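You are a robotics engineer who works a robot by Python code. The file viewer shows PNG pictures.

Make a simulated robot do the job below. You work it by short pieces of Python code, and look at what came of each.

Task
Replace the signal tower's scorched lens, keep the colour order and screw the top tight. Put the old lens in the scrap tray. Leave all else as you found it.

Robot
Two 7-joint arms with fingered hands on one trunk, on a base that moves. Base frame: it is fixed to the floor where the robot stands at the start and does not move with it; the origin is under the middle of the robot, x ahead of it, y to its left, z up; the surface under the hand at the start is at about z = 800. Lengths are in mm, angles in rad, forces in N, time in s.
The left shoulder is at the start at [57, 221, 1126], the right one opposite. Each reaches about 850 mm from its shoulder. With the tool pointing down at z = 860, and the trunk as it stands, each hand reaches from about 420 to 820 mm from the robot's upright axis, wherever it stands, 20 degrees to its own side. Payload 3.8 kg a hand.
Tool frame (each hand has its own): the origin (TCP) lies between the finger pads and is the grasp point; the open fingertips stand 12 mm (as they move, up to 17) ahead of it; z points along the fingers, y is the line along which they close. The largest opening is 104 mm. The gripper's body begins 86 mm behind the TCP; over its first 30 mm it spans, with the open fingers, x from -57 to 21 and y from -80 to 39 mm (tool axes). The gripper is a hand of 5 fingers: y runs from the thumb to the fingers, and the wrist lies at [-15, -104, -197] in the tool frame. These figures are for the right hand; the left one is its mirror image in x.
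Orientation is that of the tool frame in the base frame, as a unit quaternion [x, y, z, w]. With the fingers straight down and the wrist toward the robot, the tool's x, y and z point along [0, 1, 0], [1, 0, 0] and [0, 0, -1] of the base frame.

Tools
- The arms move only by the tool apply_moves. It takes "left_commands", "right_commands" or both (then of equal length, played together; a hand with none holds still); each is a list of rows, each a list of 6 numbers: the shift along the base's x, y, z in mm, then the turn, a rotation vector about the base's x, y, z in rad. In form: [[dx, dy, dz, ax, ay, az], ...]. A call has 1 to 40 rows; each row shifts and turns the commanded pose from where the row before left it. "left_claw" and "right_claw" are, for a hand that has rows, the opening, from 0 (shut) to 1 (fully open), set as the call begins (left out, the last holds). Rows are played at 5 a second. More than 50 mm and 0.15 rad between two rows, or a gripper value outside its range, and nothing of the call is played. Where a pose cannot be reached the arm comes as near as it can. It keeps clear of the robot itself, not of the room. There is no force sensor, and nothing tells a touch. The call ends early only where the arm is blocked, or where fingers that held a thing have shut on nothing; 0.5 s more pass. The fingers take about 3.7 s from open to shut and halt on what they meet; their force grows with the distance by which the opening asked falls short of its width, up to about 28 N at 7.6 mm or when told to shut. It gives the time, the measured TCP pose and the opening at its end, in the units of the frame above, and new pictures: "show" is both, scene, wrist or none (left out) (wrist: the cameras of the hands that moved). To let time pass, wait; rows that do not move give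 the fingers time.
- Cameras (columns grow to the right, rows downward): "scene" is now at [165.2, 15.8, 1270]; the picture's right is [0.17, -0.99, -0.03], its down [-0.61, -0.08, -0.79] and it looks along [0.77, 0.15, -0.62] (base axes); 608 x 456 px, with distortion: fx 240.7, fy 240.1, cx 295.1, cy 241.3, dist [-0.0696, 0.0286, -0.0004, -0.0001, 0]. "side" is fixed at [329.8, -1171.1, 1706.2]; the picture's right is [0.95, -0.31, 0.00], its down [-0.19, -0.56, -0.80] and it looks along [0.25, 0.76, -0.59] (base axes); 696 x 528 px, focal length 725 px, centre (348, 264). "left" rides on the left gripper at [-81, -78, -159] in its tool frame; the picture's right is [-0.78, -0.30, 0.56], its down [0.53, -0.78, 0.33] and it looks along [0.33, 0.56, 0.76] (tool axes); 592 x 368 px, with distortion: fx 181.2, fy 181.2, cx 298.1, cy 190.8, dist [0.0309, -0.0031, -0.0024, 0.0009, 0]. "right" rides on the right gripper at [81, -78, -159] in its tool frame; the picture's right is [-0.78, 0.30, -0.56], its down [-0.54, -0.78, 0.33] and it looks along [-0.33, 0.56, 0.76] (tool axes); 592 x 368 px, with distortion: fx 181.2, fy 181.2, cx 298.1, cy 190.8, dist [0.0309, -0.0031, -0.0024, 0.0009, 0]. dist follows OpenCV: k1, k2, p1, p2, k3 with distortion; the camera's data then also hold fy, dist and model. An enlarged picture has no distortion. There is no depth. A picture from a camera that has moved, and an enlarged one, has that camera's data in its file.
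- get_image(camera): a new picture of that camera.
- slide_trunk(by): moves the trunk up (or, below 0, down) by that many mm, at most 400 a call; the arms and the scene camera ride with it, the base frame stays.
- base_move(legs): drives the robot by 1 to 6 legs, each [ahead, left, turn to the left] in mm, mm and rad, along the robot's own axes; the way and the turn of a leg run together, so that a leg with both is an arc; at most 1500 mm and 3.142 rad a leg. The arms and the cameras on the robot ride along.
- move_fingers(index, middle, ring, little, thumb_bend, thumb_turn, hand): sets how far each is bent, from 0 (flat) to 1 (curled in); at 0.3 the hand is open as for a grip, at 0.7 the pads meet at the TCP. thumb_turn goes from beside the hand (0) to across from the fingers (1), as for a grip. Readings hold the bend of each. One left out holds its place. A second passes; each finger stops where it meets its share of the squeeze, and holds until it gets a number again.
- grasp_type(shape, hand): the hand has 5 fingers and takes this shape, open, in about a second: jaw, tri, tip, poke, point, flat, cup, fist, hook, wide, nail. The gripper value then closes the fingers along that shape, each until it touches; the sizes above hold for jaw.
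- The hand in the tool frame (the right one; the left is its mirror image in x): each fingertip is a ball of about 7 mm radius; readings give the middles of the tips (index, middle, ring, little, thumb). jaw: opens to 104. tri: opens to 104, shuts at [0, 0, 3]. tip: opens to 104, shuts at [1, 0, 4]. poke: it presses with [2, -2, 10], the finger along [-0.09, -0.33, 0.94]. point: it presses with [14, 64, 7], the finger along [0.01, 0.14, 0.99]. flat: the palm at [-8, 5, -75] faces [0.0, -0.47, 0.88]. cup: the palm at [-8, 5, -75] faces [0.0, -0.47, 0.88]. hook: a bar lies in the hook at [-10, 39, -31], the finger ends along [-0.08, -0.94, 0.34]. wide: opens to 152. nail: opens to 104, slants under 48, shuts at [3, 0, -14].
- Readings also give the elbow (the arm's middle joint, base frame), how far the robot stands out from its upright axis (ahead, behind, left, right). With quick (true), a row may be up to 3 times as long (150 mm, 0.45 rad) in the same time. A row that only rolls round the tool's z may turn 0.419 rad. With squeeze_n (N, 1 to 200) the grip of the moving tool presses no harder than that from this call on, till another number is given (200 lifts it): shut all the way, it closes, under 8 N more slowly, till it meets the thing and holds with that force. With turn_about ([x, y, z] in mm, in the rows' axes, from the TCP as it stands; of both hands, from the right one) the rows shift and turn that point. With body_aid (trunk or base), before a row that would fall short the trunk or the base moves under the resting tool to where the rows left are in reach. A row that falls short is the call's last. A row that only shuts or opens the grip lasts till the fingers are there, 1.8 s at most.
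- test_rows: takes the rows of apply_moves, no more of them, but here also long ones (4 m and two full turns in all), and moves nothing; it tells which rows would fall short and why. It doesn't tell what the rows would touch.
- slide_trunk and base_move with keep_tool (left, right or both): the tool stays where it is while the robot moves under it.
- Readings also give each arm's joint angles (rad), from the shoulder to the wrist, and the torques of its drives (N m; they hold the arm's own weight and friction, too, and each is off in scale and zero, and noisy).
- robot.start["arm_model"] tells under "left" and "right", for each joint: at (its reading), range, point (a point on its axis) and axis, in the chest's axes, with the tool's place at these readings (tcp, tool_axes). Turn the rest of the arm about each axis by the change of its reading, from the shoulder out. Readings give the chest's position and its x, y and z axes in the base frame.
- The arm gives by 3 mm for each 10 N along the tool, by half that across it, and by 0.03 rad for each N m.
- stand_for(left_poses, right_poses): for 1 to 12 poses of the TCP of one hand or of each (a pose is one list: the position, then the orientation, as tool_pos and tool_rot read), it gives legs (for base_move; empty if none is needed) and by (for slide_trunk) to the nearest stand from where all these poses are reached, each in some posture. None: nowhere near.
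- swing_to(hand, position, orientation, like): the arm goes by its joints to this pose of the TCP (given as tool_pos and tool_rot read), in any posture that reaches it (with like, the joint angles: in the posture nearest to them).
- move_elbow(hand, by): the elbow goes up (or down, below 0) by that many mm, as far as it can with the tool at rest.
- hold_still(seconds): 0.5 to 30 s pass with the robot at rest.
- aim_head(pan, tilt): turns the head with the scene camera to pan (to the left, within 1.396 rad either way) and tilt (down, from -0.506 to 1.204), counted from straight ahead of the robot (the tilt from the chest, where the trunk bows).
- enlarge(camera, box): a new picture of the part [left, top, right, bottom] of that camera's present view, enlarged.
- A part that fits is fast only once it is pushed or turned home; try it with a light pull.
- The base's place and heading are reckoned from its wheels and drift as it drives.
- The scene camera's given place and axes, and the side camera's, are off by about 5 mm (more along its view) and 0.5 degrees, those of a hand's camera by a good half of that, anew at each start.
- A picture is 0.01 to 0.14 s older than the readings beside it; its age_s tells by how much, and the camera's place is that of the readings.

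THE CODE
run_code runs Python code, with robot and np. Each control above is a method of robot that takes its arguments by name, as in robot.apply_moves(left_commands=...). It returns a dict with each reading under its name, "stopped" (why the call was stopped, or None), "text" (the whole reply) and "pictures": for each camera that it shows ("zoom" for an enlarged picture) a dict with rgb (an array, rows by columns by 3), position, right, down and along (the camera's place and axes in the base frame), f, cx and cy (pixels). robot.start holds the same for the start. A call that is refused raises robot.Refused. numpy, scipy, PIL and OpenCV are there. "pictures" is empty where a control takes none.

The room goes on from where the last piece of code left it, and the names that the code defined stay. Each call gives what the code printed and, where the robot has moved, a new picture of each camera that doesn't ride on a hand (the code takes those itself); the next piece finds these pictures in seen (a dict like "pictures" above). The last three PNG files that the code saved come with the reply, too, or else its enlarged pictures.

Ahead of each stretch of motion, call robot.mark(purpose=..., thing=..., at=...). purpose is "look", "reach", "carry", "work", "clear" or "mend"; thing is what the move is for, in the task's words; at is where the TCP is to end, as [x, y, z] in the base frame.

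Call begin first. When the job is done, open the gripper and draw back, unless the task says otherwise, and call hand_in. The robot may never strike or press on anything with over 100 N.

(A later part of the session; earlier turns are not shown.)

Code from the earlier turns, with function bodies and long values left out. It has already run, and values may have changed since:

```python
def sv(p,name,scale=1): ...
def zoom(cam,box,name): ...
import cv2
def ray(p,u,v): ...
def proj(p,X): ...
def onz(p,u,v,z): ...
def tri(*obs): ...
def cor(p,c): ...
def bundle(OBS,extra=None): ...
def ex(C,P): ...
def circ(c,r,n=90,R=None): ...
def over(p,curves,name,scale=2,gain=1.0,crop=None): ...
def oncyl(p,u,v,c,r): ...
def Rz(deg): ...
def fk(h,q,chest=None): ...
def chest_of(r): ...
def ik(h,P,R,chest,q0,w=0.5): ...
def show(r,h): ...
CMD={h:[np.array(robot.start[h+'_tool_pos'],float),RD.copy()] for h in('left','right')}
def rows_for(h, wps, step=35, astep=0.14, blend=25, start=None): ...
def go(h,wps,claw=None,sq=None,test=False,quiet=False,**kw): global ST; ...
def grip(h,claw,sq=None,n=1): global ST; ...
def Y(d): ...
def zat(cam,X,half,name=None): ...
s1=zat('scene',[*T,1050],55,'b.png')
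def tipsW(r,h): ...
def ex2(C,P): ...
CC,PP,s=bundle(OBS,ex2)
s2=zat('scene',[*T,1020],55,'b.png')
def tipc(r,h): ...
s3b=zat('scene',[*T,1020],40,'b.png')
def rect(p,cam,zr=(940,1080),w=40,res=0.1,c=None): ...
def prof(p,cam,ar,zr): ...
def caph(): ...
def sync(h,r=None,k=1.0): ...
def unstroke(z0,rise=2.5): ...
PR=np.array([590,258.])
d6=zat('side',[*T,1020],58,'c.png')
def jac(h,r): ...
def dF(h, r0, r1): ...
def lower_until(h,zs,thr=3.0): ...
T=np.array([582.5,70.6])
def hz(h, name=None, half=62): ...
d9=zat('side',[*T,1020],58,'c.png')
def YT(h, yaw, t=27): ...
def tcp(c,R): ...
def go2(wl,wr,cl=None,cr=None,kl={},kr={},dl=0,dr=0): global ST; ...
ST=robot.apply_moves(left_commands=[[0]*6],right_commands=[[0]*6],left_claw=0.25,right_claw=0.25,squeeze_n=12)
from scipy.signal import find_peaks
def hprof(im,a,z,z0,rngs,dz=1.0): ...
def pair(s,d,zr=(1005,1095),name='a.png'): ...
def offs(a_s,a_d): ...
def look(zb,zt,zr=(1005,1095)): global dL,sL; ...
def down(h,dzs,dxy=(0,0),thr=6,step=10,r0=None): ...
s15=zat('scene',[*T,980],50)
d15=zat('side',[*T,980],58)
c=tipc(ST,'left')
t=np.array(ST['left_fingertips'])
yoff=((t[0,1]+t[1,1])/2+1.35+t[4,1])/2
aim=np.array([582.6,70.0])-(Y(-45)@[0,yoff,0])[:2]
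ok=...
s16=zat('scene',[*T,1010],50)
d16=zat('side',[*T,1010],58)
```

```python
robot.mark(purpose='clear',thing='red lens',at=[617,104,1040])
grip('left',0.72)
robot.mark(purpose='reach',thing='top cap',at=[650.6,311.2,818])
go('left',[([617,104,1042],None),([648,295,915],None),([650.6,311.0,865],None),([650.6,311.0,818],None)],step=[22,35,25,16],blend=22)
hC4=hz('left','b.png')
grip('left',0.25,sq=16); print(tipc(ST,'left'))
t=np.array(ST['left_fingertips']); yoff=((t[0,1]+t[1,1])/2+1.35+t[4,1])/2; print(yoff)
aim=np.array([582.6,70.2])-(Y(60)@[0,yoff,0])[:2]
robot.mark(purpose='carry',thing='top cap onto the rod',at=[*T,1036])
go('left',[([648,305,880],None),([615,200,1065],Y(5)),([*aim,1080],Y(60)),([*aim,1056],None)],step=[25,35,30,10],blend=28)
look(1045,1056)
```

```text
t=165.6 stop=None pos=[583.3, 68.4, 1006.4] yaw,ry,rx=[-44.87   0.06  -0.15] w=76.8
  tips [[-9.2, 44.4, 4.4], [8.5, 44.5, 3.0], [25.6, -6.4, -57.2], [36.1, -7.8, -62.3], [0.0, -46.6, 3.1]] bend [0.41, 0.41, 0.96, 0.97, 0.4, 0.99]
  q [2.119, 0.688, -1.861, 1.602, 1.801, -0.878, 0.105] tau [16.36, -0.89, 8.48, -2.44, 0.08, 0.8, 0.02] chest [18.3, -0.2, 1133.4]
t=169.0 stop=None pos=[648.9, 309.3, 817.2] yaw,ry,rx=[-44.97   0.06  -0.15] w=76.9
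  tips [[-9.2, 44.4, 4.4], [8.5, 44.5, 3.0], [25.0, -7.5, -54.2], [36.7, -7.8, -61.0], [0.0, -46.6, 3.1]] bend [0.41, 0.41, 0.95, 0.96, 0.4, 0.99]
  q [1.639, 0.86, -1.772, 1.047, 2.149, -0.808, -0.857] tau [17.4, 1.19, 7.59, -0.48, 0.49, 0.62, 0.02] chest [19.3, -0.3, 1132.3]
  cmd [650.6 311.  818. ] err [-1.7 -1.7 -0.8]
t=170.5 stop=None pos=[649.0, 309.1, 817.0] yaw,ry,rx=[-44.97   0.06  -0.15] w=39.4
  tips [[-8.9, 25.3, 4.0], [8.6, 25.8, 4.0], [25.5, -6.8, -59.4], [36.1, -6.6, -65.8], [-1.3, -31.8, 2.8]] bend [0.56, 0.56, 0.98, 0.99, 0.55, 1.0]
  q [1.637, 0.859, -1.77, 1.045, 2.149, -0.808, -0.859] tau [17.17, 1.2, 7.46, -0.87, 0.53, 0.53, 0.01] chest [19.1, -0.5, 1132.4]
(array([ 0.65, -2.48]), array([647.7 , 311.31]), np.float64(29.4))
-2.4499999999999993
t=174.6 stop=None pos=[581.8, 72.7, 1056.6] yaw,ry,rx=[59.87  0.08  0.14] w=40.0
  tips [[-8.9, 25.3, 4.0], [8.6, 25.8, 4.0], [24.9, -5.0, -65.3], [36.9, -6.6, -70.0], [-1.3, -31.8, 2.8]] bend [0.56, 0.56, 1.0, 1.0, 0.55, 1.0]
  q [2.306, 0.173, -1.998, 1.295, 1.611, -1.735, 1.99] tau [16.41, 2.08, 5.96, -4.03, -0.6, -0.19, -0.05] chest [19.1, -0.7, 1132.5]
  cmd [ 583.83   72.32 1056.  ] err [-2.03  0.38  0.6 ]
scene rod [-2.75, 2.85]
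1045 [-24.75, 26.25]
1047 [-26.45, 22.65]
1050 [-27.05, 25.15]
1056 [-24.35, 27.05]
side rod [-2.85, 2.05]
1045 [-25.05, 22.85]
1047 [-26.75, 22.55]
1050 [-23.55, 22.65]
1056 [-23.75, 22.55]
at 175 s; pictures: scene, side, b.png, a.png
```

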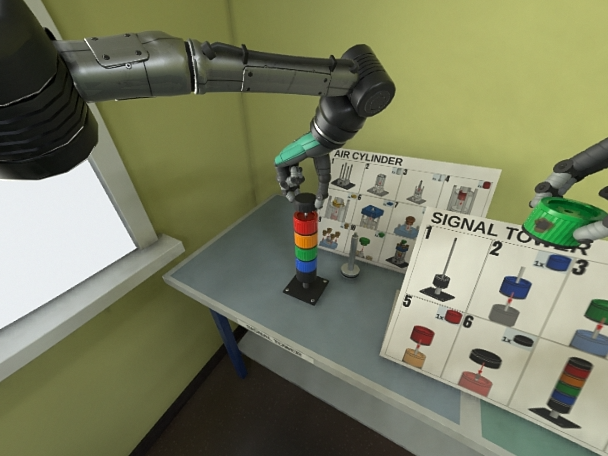

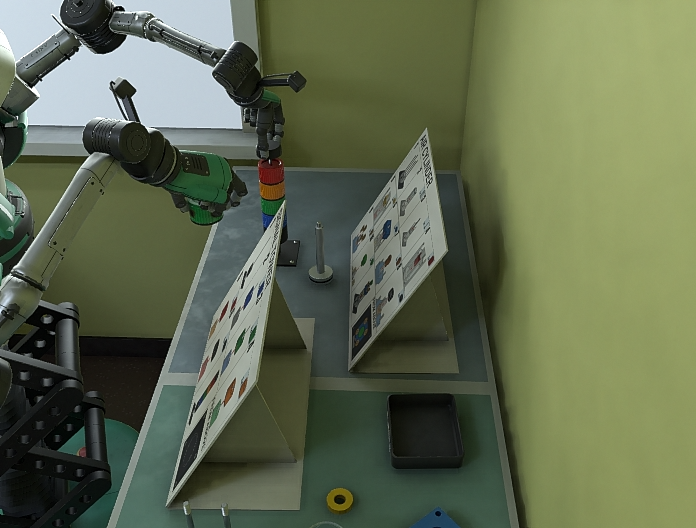

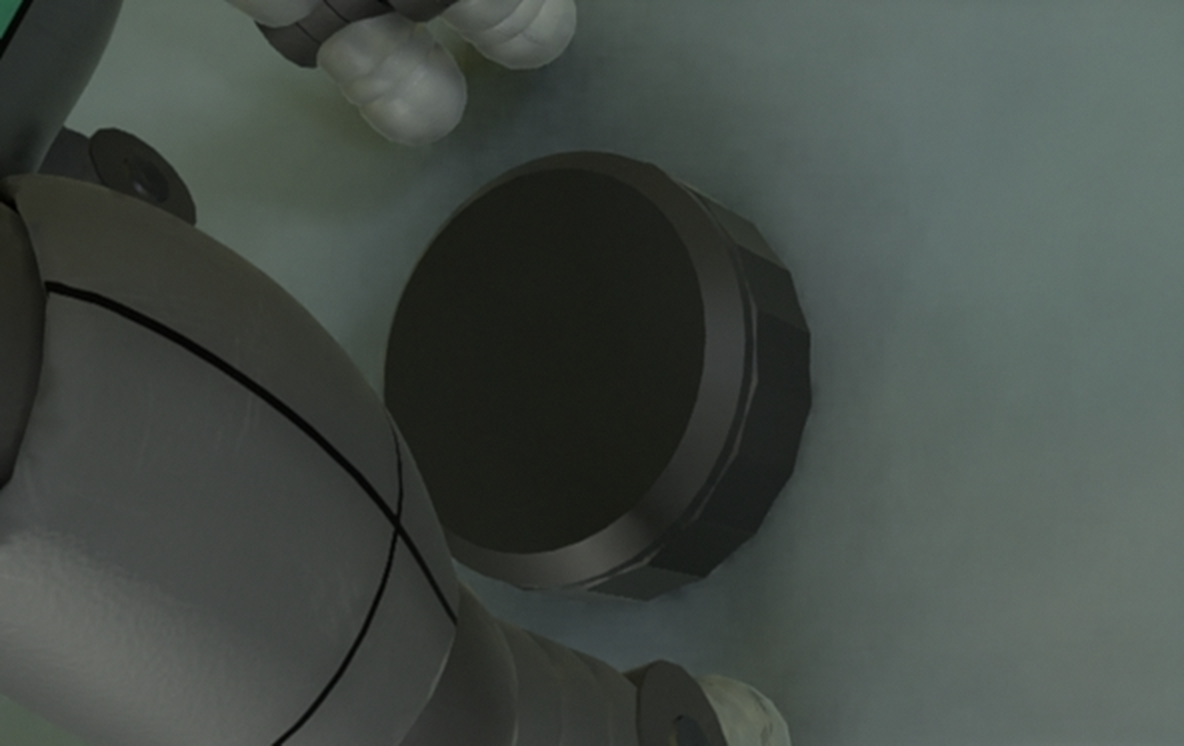

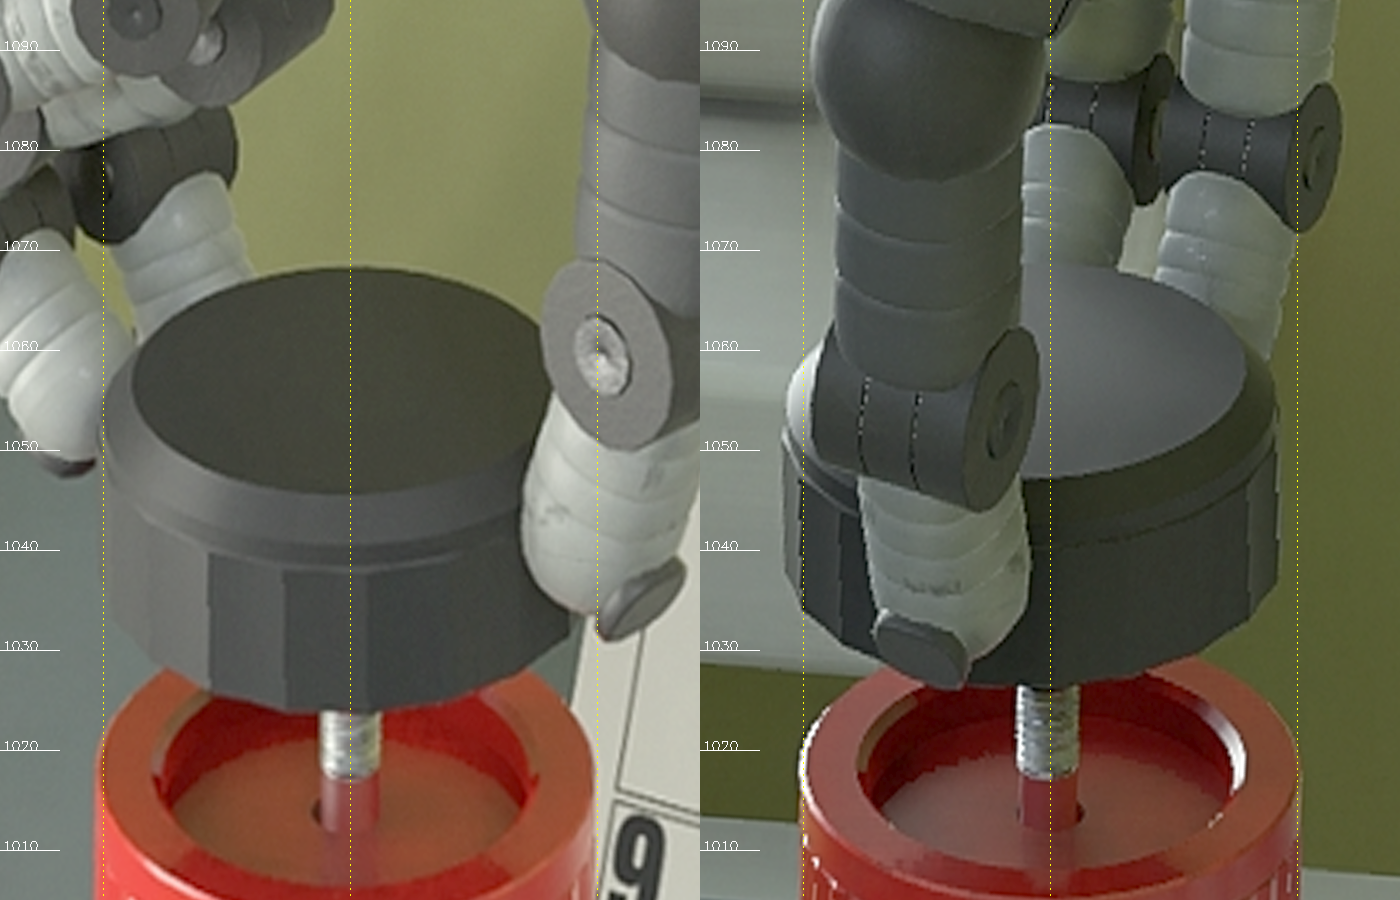

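```python
dxy=-offs(0.0,-1.6)*0.9; print(dxy)
go('left',[(CMD['left'][0]+[*dxy,-4],None)])
look(1038,1048)
```

```text
[1.51 0.2 ]
t=175.2 stop=None pos=[585.0, 74.0, 1052.2] yaw,ry,rx=[59.73  0.08  0.14] w=39.4
  tips [[-9.2, 24.2, 4.0], [8.6, 25.8, 4.0], [24.9, -5.0, -65.3], [36.9, -6.6, -70.0], [-1.3, -31.8, 2.8]] bend [0.56, 0.56, 1.0, 1.0, 0.55, 1.0]
  q [2.297, 0.173, -2.002, 1.295, 1.607, -1.73, 1.991] tau [16.6, 2.37, 5.78, -3.94, -0.64, -0.19, 0.02] chest [19.2, -0.6, 1132.5]
  cmd [ 585.33   72.52 1052.  ] err [-0.33  1.48  0.2 ]
scene rod [-2.95, 3.75]
1038 [-25.55, 24.55]
1040 [-24.05, 27.55]
1043 [-24.25, 27.95]
1048 [-26.75, 22.55]
side rod [-2.85, 2.05]
1038 [-23.95, 23.75]
1040 [-24.05, 23.85]
1043 [-25.55, 23.65]
1048 [-22.85, 23.15]
at 175 s; pictures: scene, side, a.png
```

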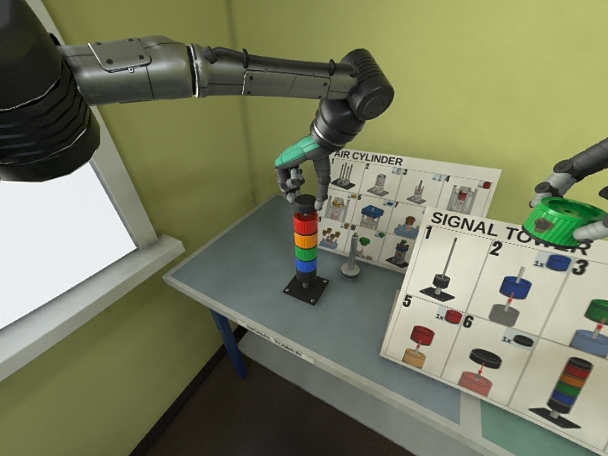

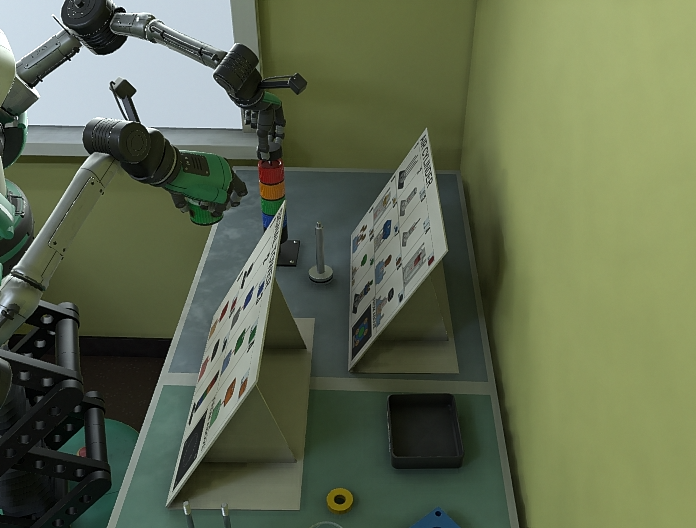

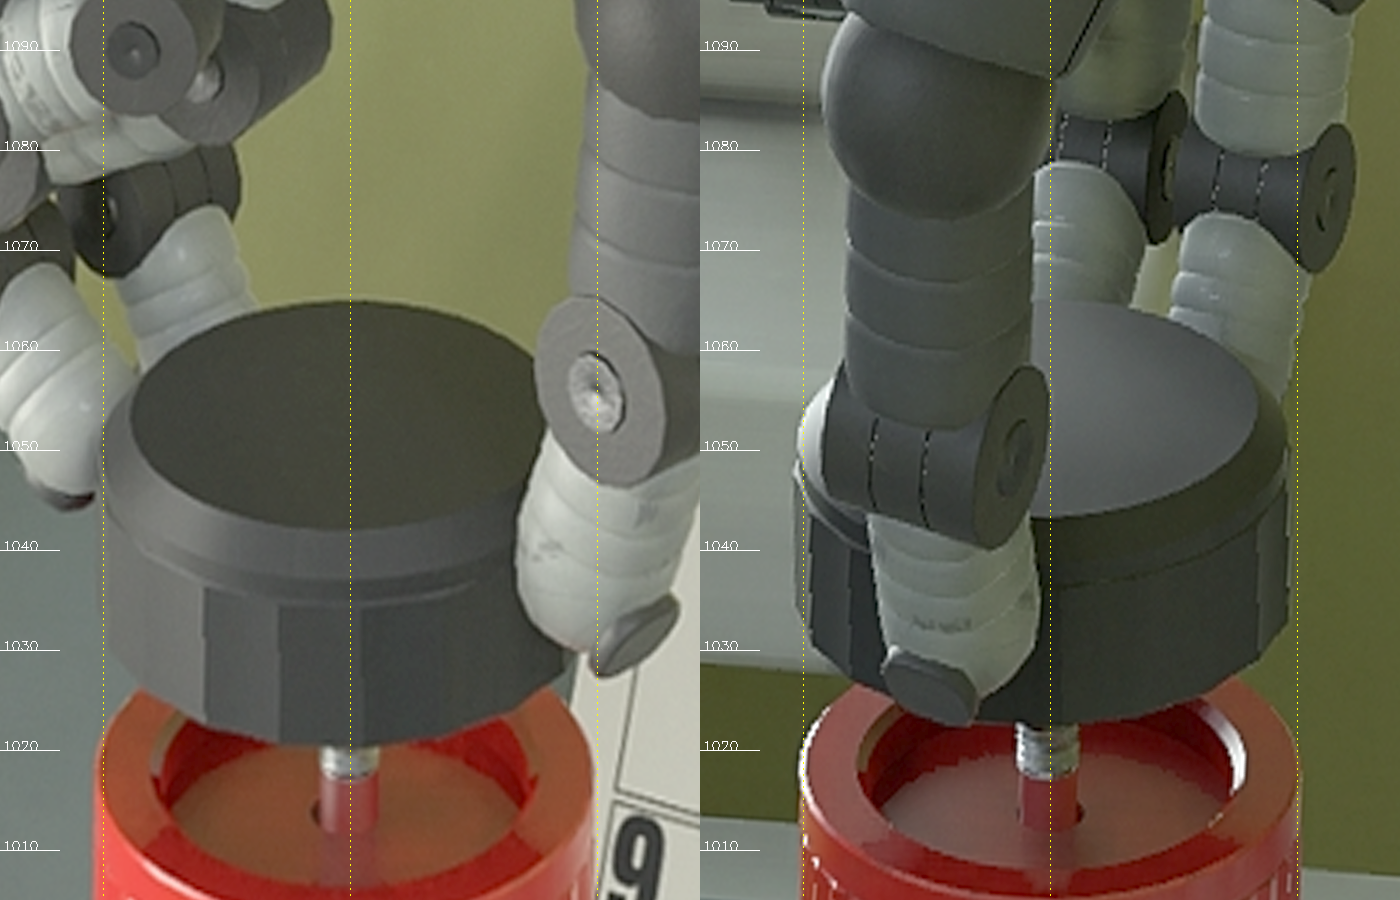

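```python
STfree=ST
print(down('left',[8,6],(0.3,-0.2),thr=3.5))
look(1028,1036,(990,1080)); d5,s5=caph()
```

```text
[ 585.63   72.32 1044.  ] [582.8, 73.8, 1045.0] [-0.71  0.41  1.25]
[ 585.63   72.32 1038.  ] [584.6, 72.3, 1038.8] [-1.93 -1.31 -2.33]
True
scene rod [-2.85, 2.05]
1028 [-25.15, 24.95]
1030 [-23.75, 22.55]
1033 [-25.15, 24.15]
1036 [-26.25, 22.55]
side rod [-2.75, 3.15]
1028 [-23.65, 24.15]
1030 [-25.15, 24.25]
1033 [-25.25, 24.15]
1036 [-22.65, 23.85]
 side [(1047.2, 3.5), (1045.8, 2.6), (1036.5, 4.9), (1028.6, 1.9), (1027.8, 1.7), (1014.8, 4.5), (1014.2, 8.8), (1010.4, 8.2)]
 scene [(1053.5, 2.1), (1052.8, 17.3), (1052.1, 2.7), (1028.8, 3.9), (1023.6, 3.9), (1021.6, 4.0), (1020.9, 3.3), (1006.4, 4.9), (1003.7, 1.6), (1002.8, 18.8), (1002.0, 9.7)]
at 177 s; pictures: scene, side, a.png
```

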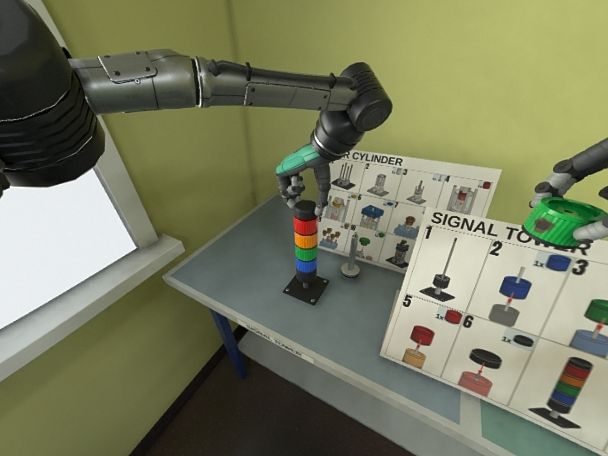

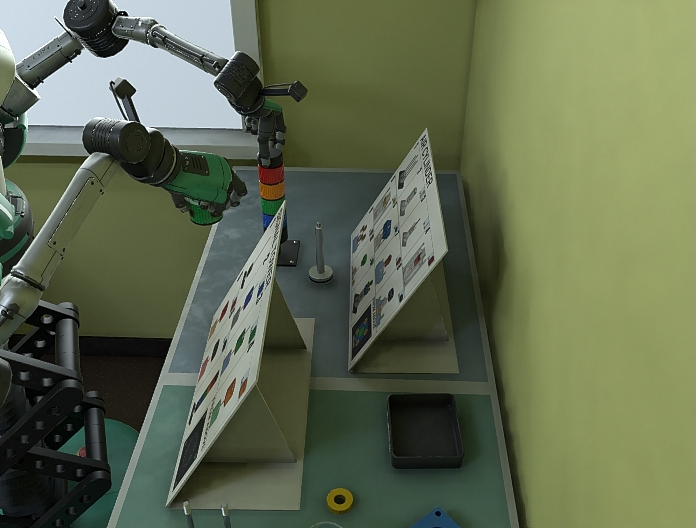

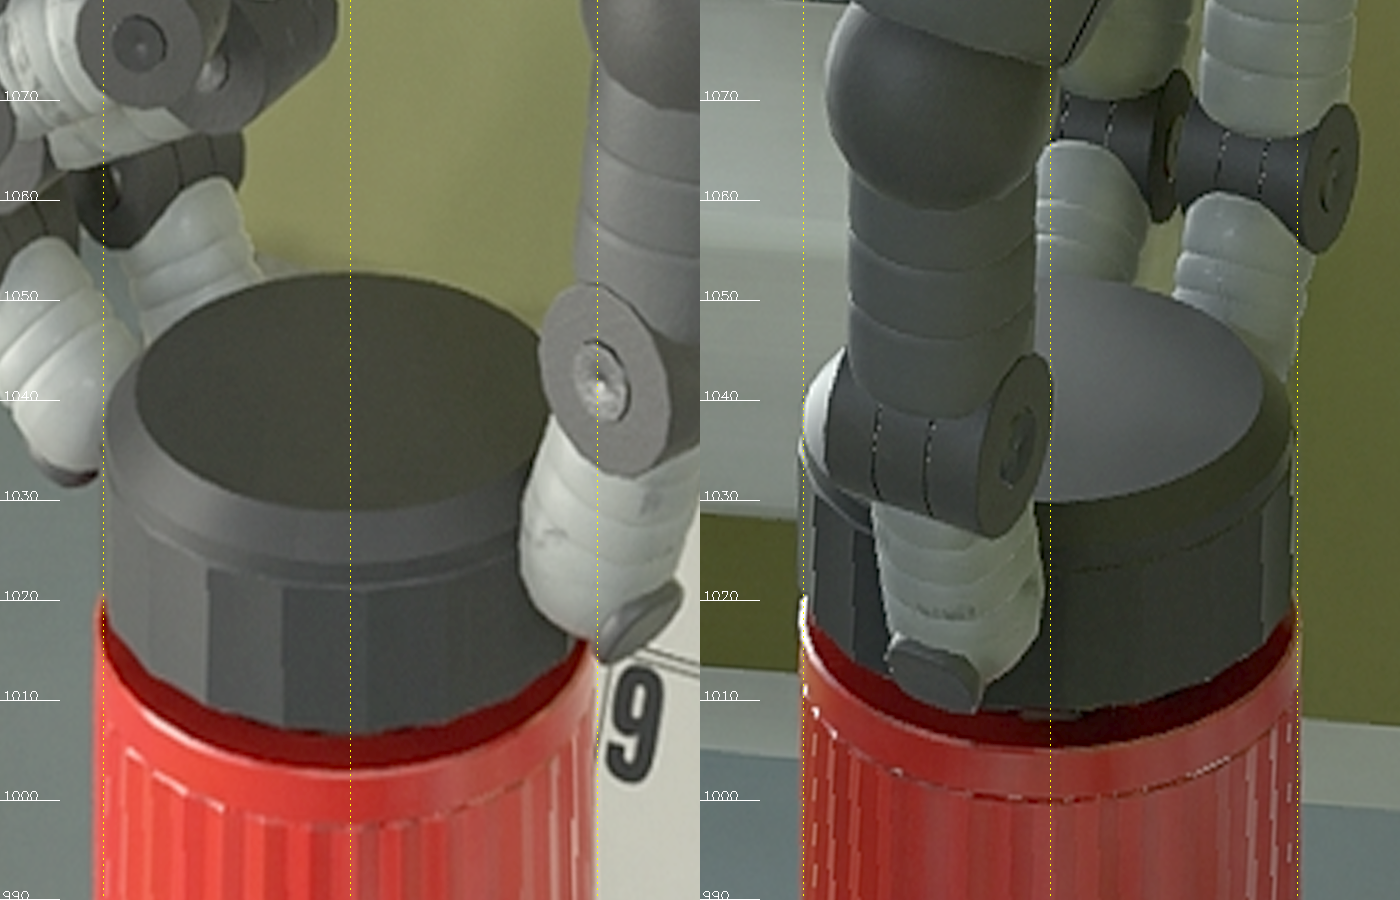

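```python
robot.mark(purpose='work',thing='screw the top cap tight',at=[582.6,70.3,1032])
def arc(y0,y1,z0,z1,off,c0=(582.6,70.3),c1=(582.6,70.3),n=6):
    w=[]
    for f in np.linspace(0,1,n+1)[1:]:
        y=y0+(y1-y0)*f; c=np.array(c0)*(1-f)+np.array(c1)*f
        w.append(([*(c-(Y(y)@[0,off,0])[:2]),z0+(z1-z0)*f],Y(y)))
    return w
go('left',arc(60,-118,1037.6,1036.8,-2.6,c0=(584,70.1)),astep=0.2,blend=0)
def caph():
    s=zat('scene',[*T,1020],50); d=zat('side',[*T,1020],58)
    print(' side',prof(d,'side',(19,20),(1008,1050))); print(' scene',prof(s,'scene',(-1,1),(1000,1056))); return d,s
d5,s5=caph(); sv(s5,'a.png',2)
```

```text
t=180.6 stop=None pos=[578.8, 68.1, 1036.7] yaw,ry,rx=[-117.88   -0.06   -0.25] w=39.9
  tips [[-8.9, 24.3, 3.7], [9.0, 24.5, 2.8], [24.9, -5.0, -65.3], [36.9, -6.6, -70.0], [-1.3, -31.8, 2.8]] bend [0.57, 0.57, 1.0, 1.0, 0.55, 1.0]
  q [1.89, 0.288, -1.491, 0.757, 2.241, -1.73, -1.463] tau [17.08, -0.87, 4.61, 0.1, 0.6, -0.17, -0.05] chest [19.1, -0.5, 1131.9]
  cmd [ 581.38   68.   1036.8 ] err [-2.58  0.1  -0.1 ]
 side [(1045.0, 4.3), (1036.3, 3.7), (1014.4, 3.8), (1013.9, 9.1), (1010.4, 6.7)]
 scene [(1053.0, 3.3), (1052.3, 18.7), (1051.6, 3.3), (1028.4, 3.9), (1023.2, 3.7), (1021.2, 3.1), (1020.5, 2.4), (1006.4, 5.4), (1003.9, 1.7), (1003.0, 19.6), (1002.2, 9.3)]
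at 181 s; pictures: scene, side, a.png
```

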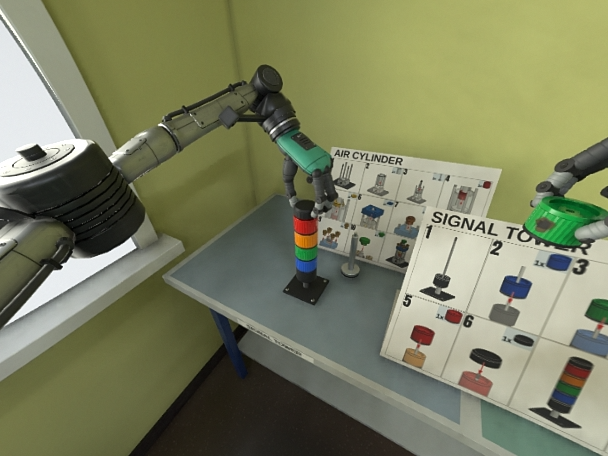

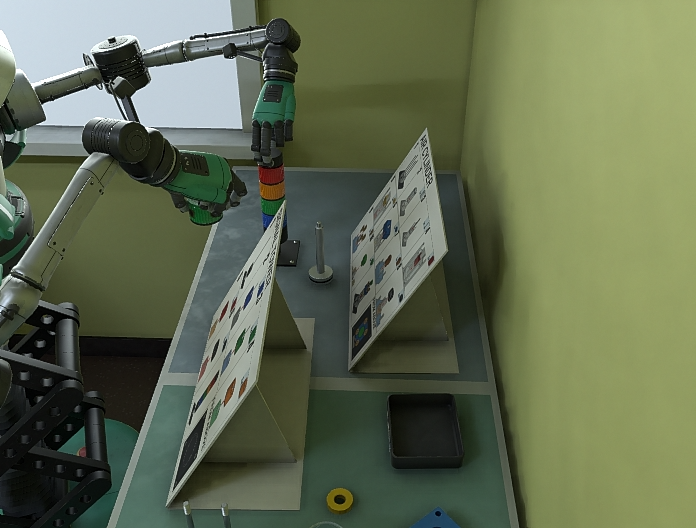

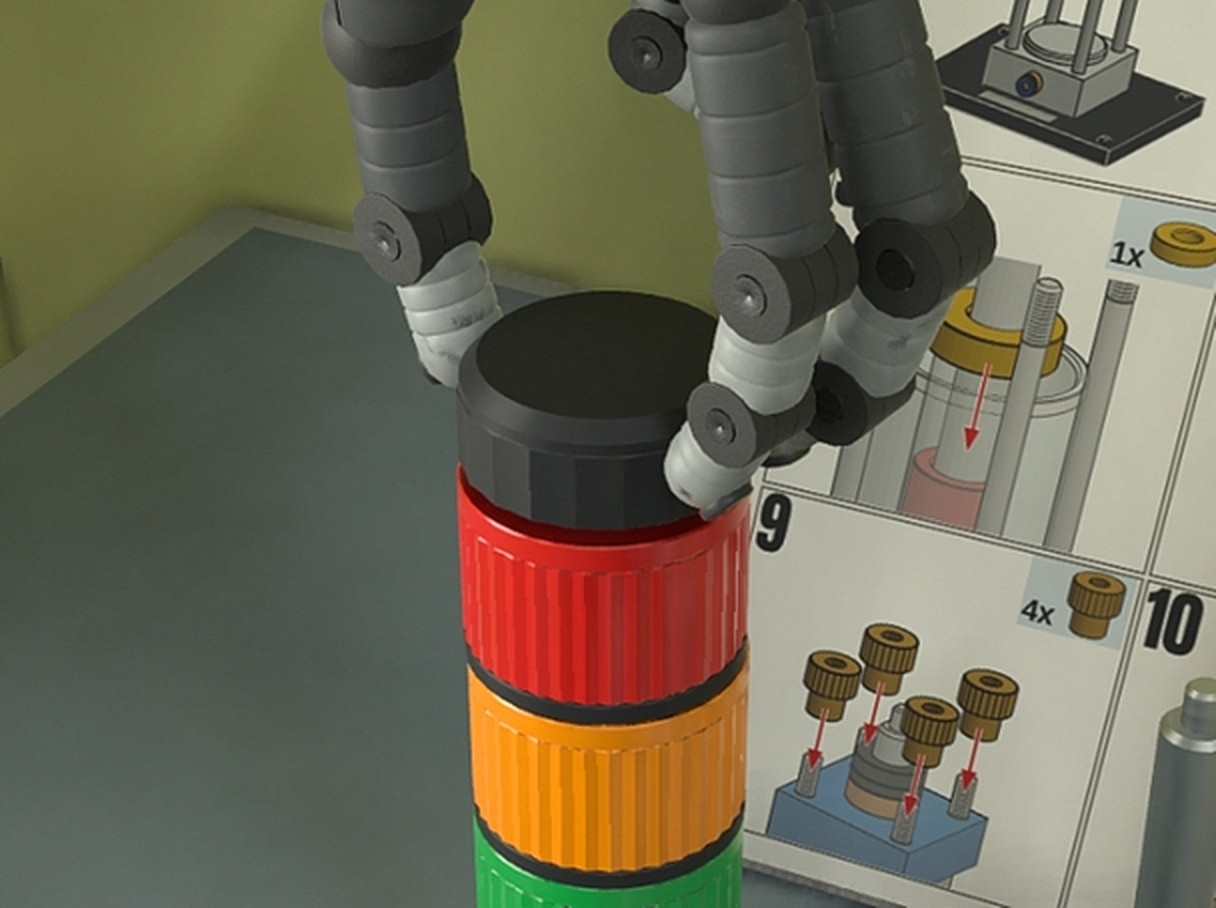

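```python
def onstroke(z0,drop=1.2,sq=16,y1=-118,astep=0.24,claw=0.25):
    global STg
    r=robot.apply_moves(left_commands=[[0]*6],left_claw=0.62)
    go('left',[([583.2,70.2,z0],Y(60))],astep=0.3,quiet=True); print('back',ST['left_tool_pos'])
    STg=robot.apply_moves(left_commands=[[0]*6],left_claw=claw,squeeze_n=sq)
    go('left',[([583.2,70.4,z0-drop],Y(y1))],astep=astep)
onstroke(1035.3)
d5,s5=caph(); sv(s5,'a.png',2)
```

```text
back [581.8, 70.1, 1033.9]
t=189.7 stop=None pos=[582.3, 70.0, 1034.2] yaw,ry,rx=[-118.24    0.08   -0.33] w=40.5
  tips [[-9.0, 26.7, 3.3], [9.3, 27.0, 4.5], [25.4, -4.5, -66.2], [36.7, -4.5, -69.8], [-1.2, -30.0, 2.9]] bend [0.55, 0.55, 1.0, 1.0, 0.55, 1.0]
  q [1.892, 0.279, -1.511, 0.737, 2.257, -1.73, -1.487] tau [18.37, -0.64, 6.02, -0.06, 1.04, 0.1, -0.06] chest [18.1, 1.0, 1131.2]
  cmd [ 583.2   70.4 1034.1] err [-0.9 -0.4  0.1]
 side [(1048.3, 6.1), (1047.7, 1.6), (1044.6, 2.7), (1035.5, 3.5), (1013.5, 3.9), (1010.4, 6.6), (1009.6, 3.8)]
 scene [(1051.8, 15.7), (1051.0, 1.7), (1027.8, 4.5), (1022.7, 4.0), (1020.7, 3.3), (1020.0, 3.3), (1005.8, 5.6), (1003.0, 18.0), (1002.1, 8.4)]
at 190 s; pictures: scene, side, a.png
```

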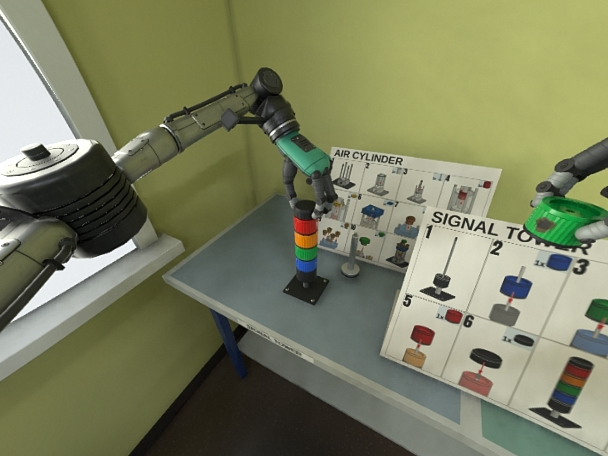

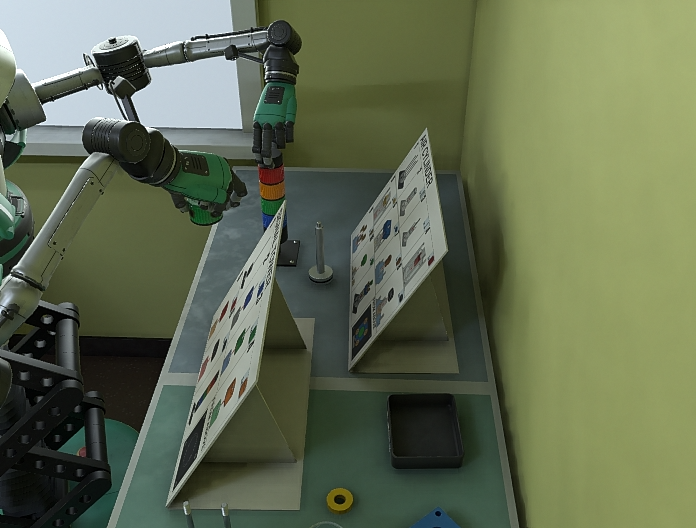

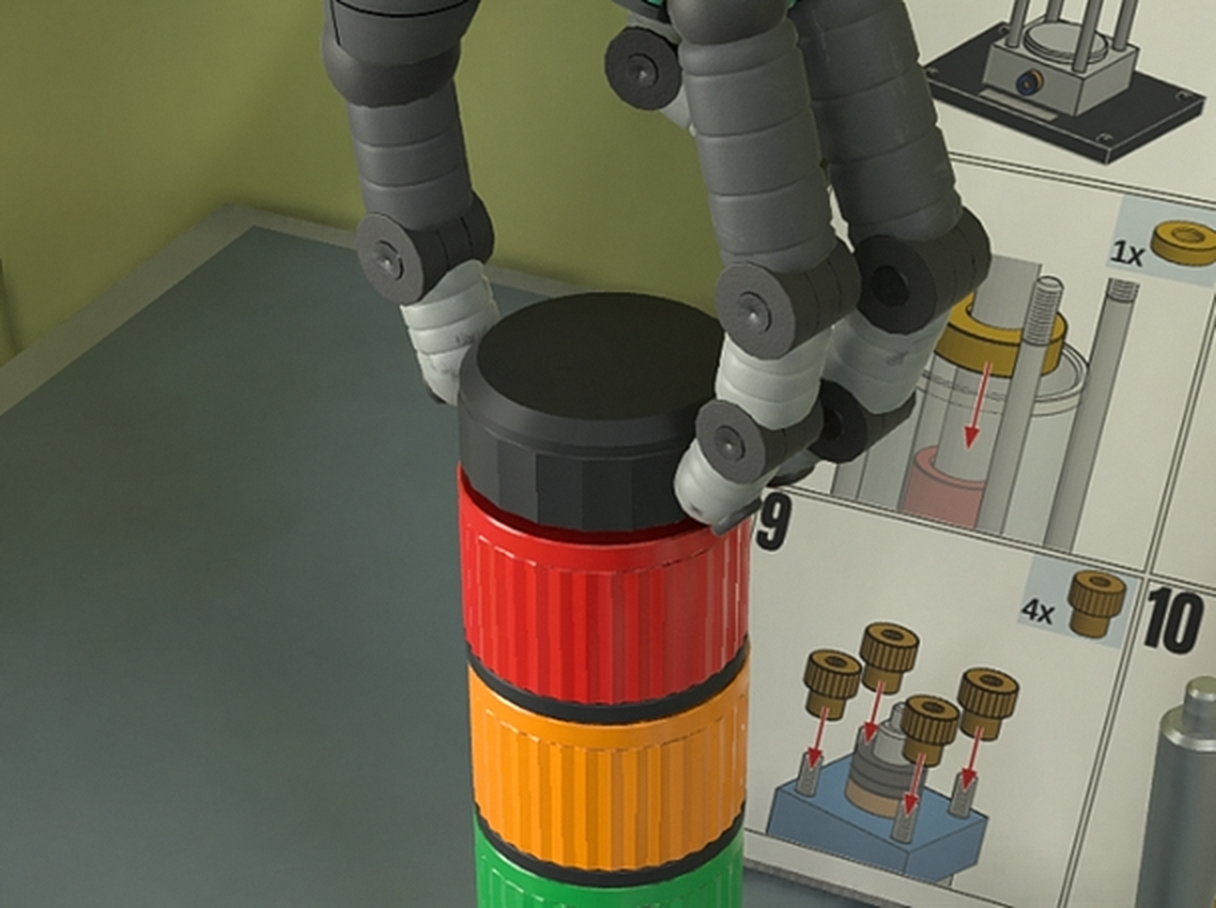

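```python
zoff=0.7
for k in range(5):
    zt=1035.0-0.5*k
    onstroke(zt+zoff,drop=0.6)
    e=STg['left_tool_pos'][2]-zt; zoff-=0.5*e
    d5,s5=caph()
sv(s5,'a.png',2)
```

```text
back [581.3, 70.4, 1034.2]
t=198.5 stop=None pos=[582.1, 70.0, 1032.8] yaw,ry,rx=[-118.6     0.14   -0.56] w=39.7
  tips [[-8.3, 27.2, 4.2], [9.0, 27.4, 4.3], [24.2, -4.4, -66.5], [37.4, -5.7, -71.6], [-0.9, -30.1, 2.4]] bend [0.55, 0.55, 1.0, 1.0, 0.55, 1.0]
  q [1.887, 0.279, -1.51, 0.733, 2.258, -1.731, -1.494] tau [20.42, 0.03, 6.34, -0.01, 1.29, -0.17, 0.03] chest [18.9, -0.5, 1132.8]
  cmd [ 583.2   70.4 1035.1] err [-1.1 -0.4 -2.3]
 side [(1048.3, 6.2), (1047.7, 1.8), (1044.0, 3.7), (1035.1, 4.5), (1027.0, 1.5), (1026.3, 1.7), (1012.8, 4.0), (1010.4, 7.0), (1009.6, 3.7)]
 scene [(1052.0, 1.9), (1051.4, 15.6), (1050.6, 1.6), (1027.2, 4.1), (1022.0, 4.4), (1020.0, 3.1), (1019.4, 3.4), (1005.1, 5.8), (1002.8, 20.5), (1001.9, 10.9), (1001.2, 1.9)]
back [581.5, 70.1, 1036.1]
t=207.3 stop=None pos=[581.2, 69.0, 1035.3] yaw,ry,rx=[-118.38   -0.03   -0.36] w=39.4
  tips [[-8.7, 27.1, 3.9], [8.8, 27.0, 3.7], [25.0, -5.7, -65.1], [36.9, -5.1, -70.2], [-1.8, -30.2, 3.1]] bend [0.55, 0.55, 1.0, 1.0, 0.55, 1.0]
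  q [1.888, 0.281, -1.506, 0.738, 2.253, -1.731, -1.487] tau [19.27, -0.56, 5.65, -0.03, 1.15, -0.21, 0.09] chest [18.8, -0.3, 1132.3]
  cmd [ 583.2    70.4  1035.05] err [-2.   -1.4   0.25]
 side [(1049.8, 1.9), (1043.5, 4.1), (1034.9, 3.8), (1012.0, 4.0), (1010.4, 6.9), (1009.7, 3.7)]
 scene [(1054.6, 1.8), (1052.6, 2.1), (1051.7, 2.0), (1050.9, 14.5), (1050.1, 1.6), (1026.7, 4.1), (1021.5, 3.9), (1019.5, 4.4), (1018.8, 5.2), (1004.6, 5.2), (1002.7, 22.0), (1002.0, 10.9), (1001.2, 1.8)]
back [582.2, 70.0, 1034.3]
t=216.4 stop=None pos=[581.0, 70.4, 1034.5] yaw,ry,rx=[-118.13    0.     -0.  ] w=38.8
  tips [[-9.4, 26.2, 4.3], [9.4, 27.0, 4.1], [25.1, -5.4, -65.3], [36.2, -4.9, -70.7], [-0.6, -30.2, 3.4]] bend [0.55, 0.55, 1.0, 1.0, 0.54, 1.0]
  q [1.89, 0.283, -1.52, 0.745, 2.257, -1.723, -1.485] tau [20.23, -0.42, 6.3, 0.03, 1.37, -0.19, 0.03] chest [18.4, -0.3, 1133.8]
  cmd [ 583.2   70.4 1033.9] err [-2.2  0.   0.6]
 side [(1048.2, 5.9), (1043.3, 3.4), (1034.2, 3.8), (1026.0, 2.7), (1025.1, 2.6), (1011.6, 3.9), (1010.4, 6.7)]
 scene [(1055.3, 1.6), (1052.6, 2.2), (1050.4, 12.2), (1026.1, 5.0), (1021.0, 3.9), (1018.9, 3.8), (1018.1, 4.9), (1003.9, 5.7), (1002.7, 18.2), (1001.9, 9.6)]
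back [581.5, 70.9, 1034.9]
t=225.8 stop=None pos=[582.3, 69.8, 1034.5] yaw,ry,rx=[-118.24    0.14   -0.08] w=40.0
  tips [[-8.1, 27.0, 3.9], [9.4, 27.0, 3.8], [24.4, -3.7, -66.1], [36.5, -6.5, -71.0], [-0.7, -30.4, 3.4]] bend [0.55, 0.55, 1.0, 1.0, 0.55, 1.0]
  q [1.887, 0.278, -1.504, 0.735, 2.246, -1.735, -1.482] tau [21.79, 0.08, 7.18, -0.69, 1.17, 0.42, -0.08] chest [19.4, 1.0, 1131.0]
  cmd [ 583.2   70.4 1033.3] err [-0.9 -0.6  1.2]
 side [(1048.2, 5.6), (1042.7, 3.5), (1033.8, 3.7), (1025.4, 2.6), (1024.6, 2.9), (1011.1, 4.7), (1010.4, 7.4)]
 scene [(1054.3, 1.8), (1052.2, 2.6), (1049.9, 13.7), (1049.1, 1.8), (1025.6, 3.7), (1020.4, 3.8), (1018.4, 3.8), (1017.6, 4.2), (1003.5, 6.3), (1002.8, 21.8), (1001.9, 10.5)]
back [582.3, 70.4, 1034.8]
t=234.9 stop=None pos=[581.9, 69.1, 1034.7] yaw,ry,rx=[-118.6     0.03   -0.58] w=39.8
  tips [[-8.7, 26.5, 4.3], [8.7, 25.6, 4.0], [24.8, -4.4, -66.1], [37.4, -6.4, -70.2], [-0.1, -30.0, 3.6]] bend [0.55, 0.55, 1.0, 1.0, 0.55, 1.0]
  q [1.887, 0.279, -1.492, 0.735, 2.243, -1.737, -1.487] tau [19.54, -0.89, 6.24, 0.32, 1.62, -0.63, 0.09] chest [19.4, 0.7, 1132.0]
  cmd [ 583.2   70.4 1032.3] err [-1.3 -1.3  2.4]
 side [(1049.2, 6.8), (1042.3, 3.5), (1033.2, 4.9), (1011.1, 3.4), (1010.3, 6.6)]
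 scene [(1054.9, 1.8), (1053.8, 1.8), (1052.1, 3.1), (1050.3, 2.8), (1049.6, 15.8), (1048.9, 2.4), (1025.3, 3.9), (1020.2, 3.8), (1018.1, 4.1), (1017.3, 3.6), (1003.0, 16.5), (1002.2, 7.7)]
at 235 s; pictures: scene, side, a.png
```

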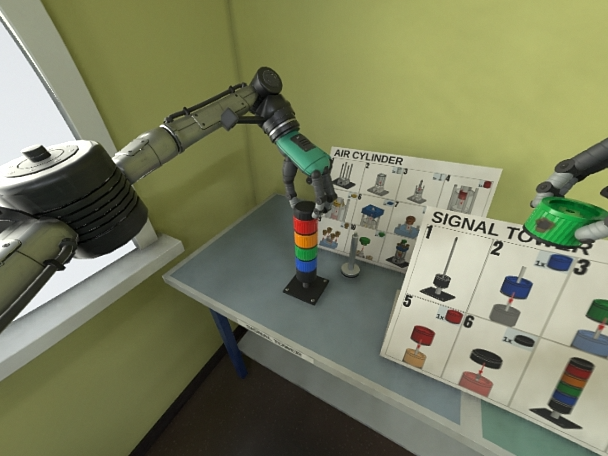

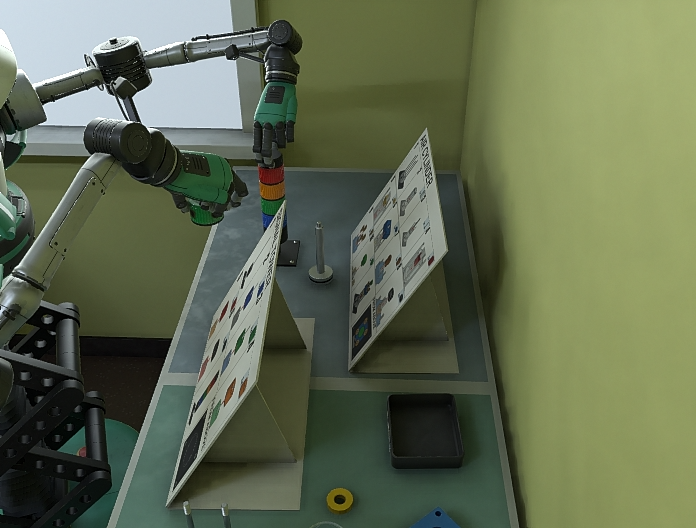

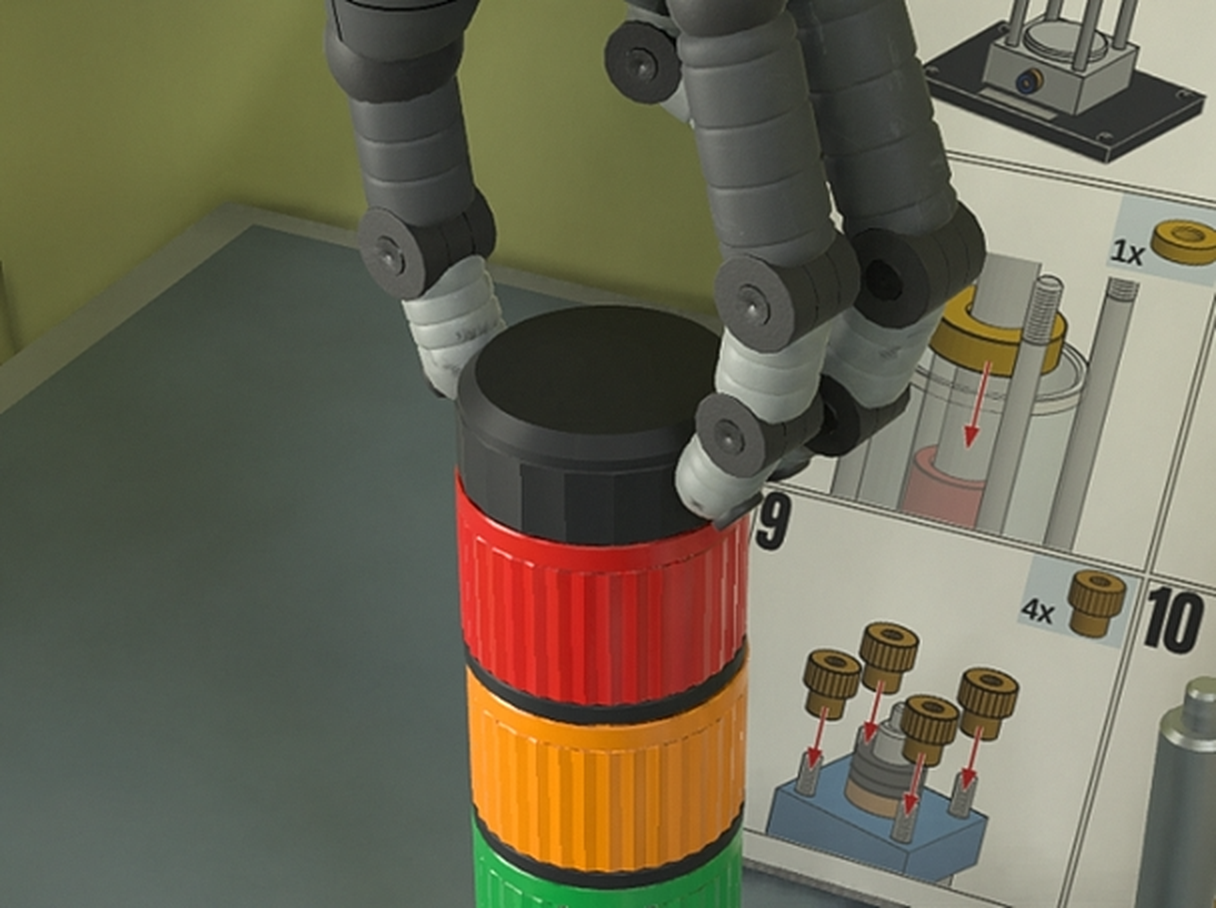

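```python
def facet(p,cam='scene',az0=187,span=(-45,25),zr=(1022,1030)):
    q=cor(p,CC[cam]); az=np.arange(az0+span[0],az0+span[1],0.2); zz=np.linspace(*zr,20); A,Z=np.meshgrid(np.radians(az),zz)
    X=np.stack([T[0]+24.7*np.cos(A),T[1]+24.7*np.sin(A),Z],-1)-q['position']
    u=q['f']*(X@q['right'])/(X@q['along'])+q['cx']-.5; v=q['f']*(X@q['down'])/(X@q['along'])+q['cy']-.5
    g=cv2.remap(p['rgb'].astype(np.float32).mean(2),u.astype(np.float32),v.astype(np.float32),cv2.INTER_LINEAR).mean(0)
    from scipy.ndimage import gaussian_filter1d
    dg=abs(gaussian_filter1d(g,4,order=1)); pk,_=find_peaks(dg,height=0.25,distance=40); return [(round(float(az[i]),1),round(float(az[i]%18),1)) for i in pk]
def dW(h,r0,r1):
    J=jac(h,r1); dt=np.array(r1[h+'_joint torques'])-np.array(r0[h+'_joint torques']); w=1/np.array([1,1,.6,.6,.25,.25,.1])
    return np.linalg.lstsq(J.T*w[:,None],dt*w,rcond=None)[0]
print('original',facet(s1),facet(s2)); print('after 22 deg',facet(s3b)); print('now',facet(s5))
STprev=ST
onstroke(1031.2,drop=0.6,sq=24,claw=0.0,astep=0.2)
d5,s5=caph(); sv(s5,'a.png',2); print(facet(s5)); print(dW('left',STprev,ST))
```

```text
original [(159.0, 15.0), (177.6, 15.6), (195.4, 15.4)] [(158.6, 14.6), (176.8, 14.8), (195.4, 15.4)]
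after 22 deg [(143.0, 17.0), (161.0, 17.0), (179.4, 17.4), (197.6, 17.6)]
now [(153.0, 9.0), (171.2, 9.2), (189.8, 9.8), (207.6, 9.6)]
back [581.0, 69.2, 1032.6]
t=245.2 stop=None pos=[581.7, 69.3, 1033.0] yaw,ry,rx=[-118.35    0.17   -0.19] w=37.0
  tips [[-9.1, 27.4, 4.0], [9.2, 27.1, 4.2], [24.9, -3.7, -65.6], [37.5, -6.5, -70.3], [-0.5, -29.4, 3.1]] bend [0.55, 0.55, 1.0, 1.0, 0.55, 1.0]
  q [1.895, 0.281, -1.531, 0.738, 2.272, -1.724, -1.492] tau [21.15, -0.13, 7.43, -0.48, 1.61, -0.1, 0.0] chest [18.8, -0.4, 1133.0]
  cmd [ 583.2   70.4 1030.6] err [-1.5 -1.1  2.4]
 side [(1049.2, 3.0), (1048.6, 2.7), (1046.9, 4.7), (1046.3, 1.7), (1041.8, 2.7), (1032.7, 4.4), (1010.6, 3.9), (1009.7, 5.9)]
 scene [(1054.1, 2.5), (1052.2, 3.7), (1049.8, 1.6), (1049.0, 14.4), (1048.3, 1.7), (1024.7, 3.2), (1019.5, 3.5), (1017.4, 5.5), (1016.7, 4.8), (1002.7, 12.0)]
[(155.4, 11.4), (173.8, 11.8), (192.4, 12.4), (211.0, 13.0)]
[ 3.09  0.41  3.1  -0.1   0.01  0.01]
at 245 s; pictures: scene, side, a.png
```

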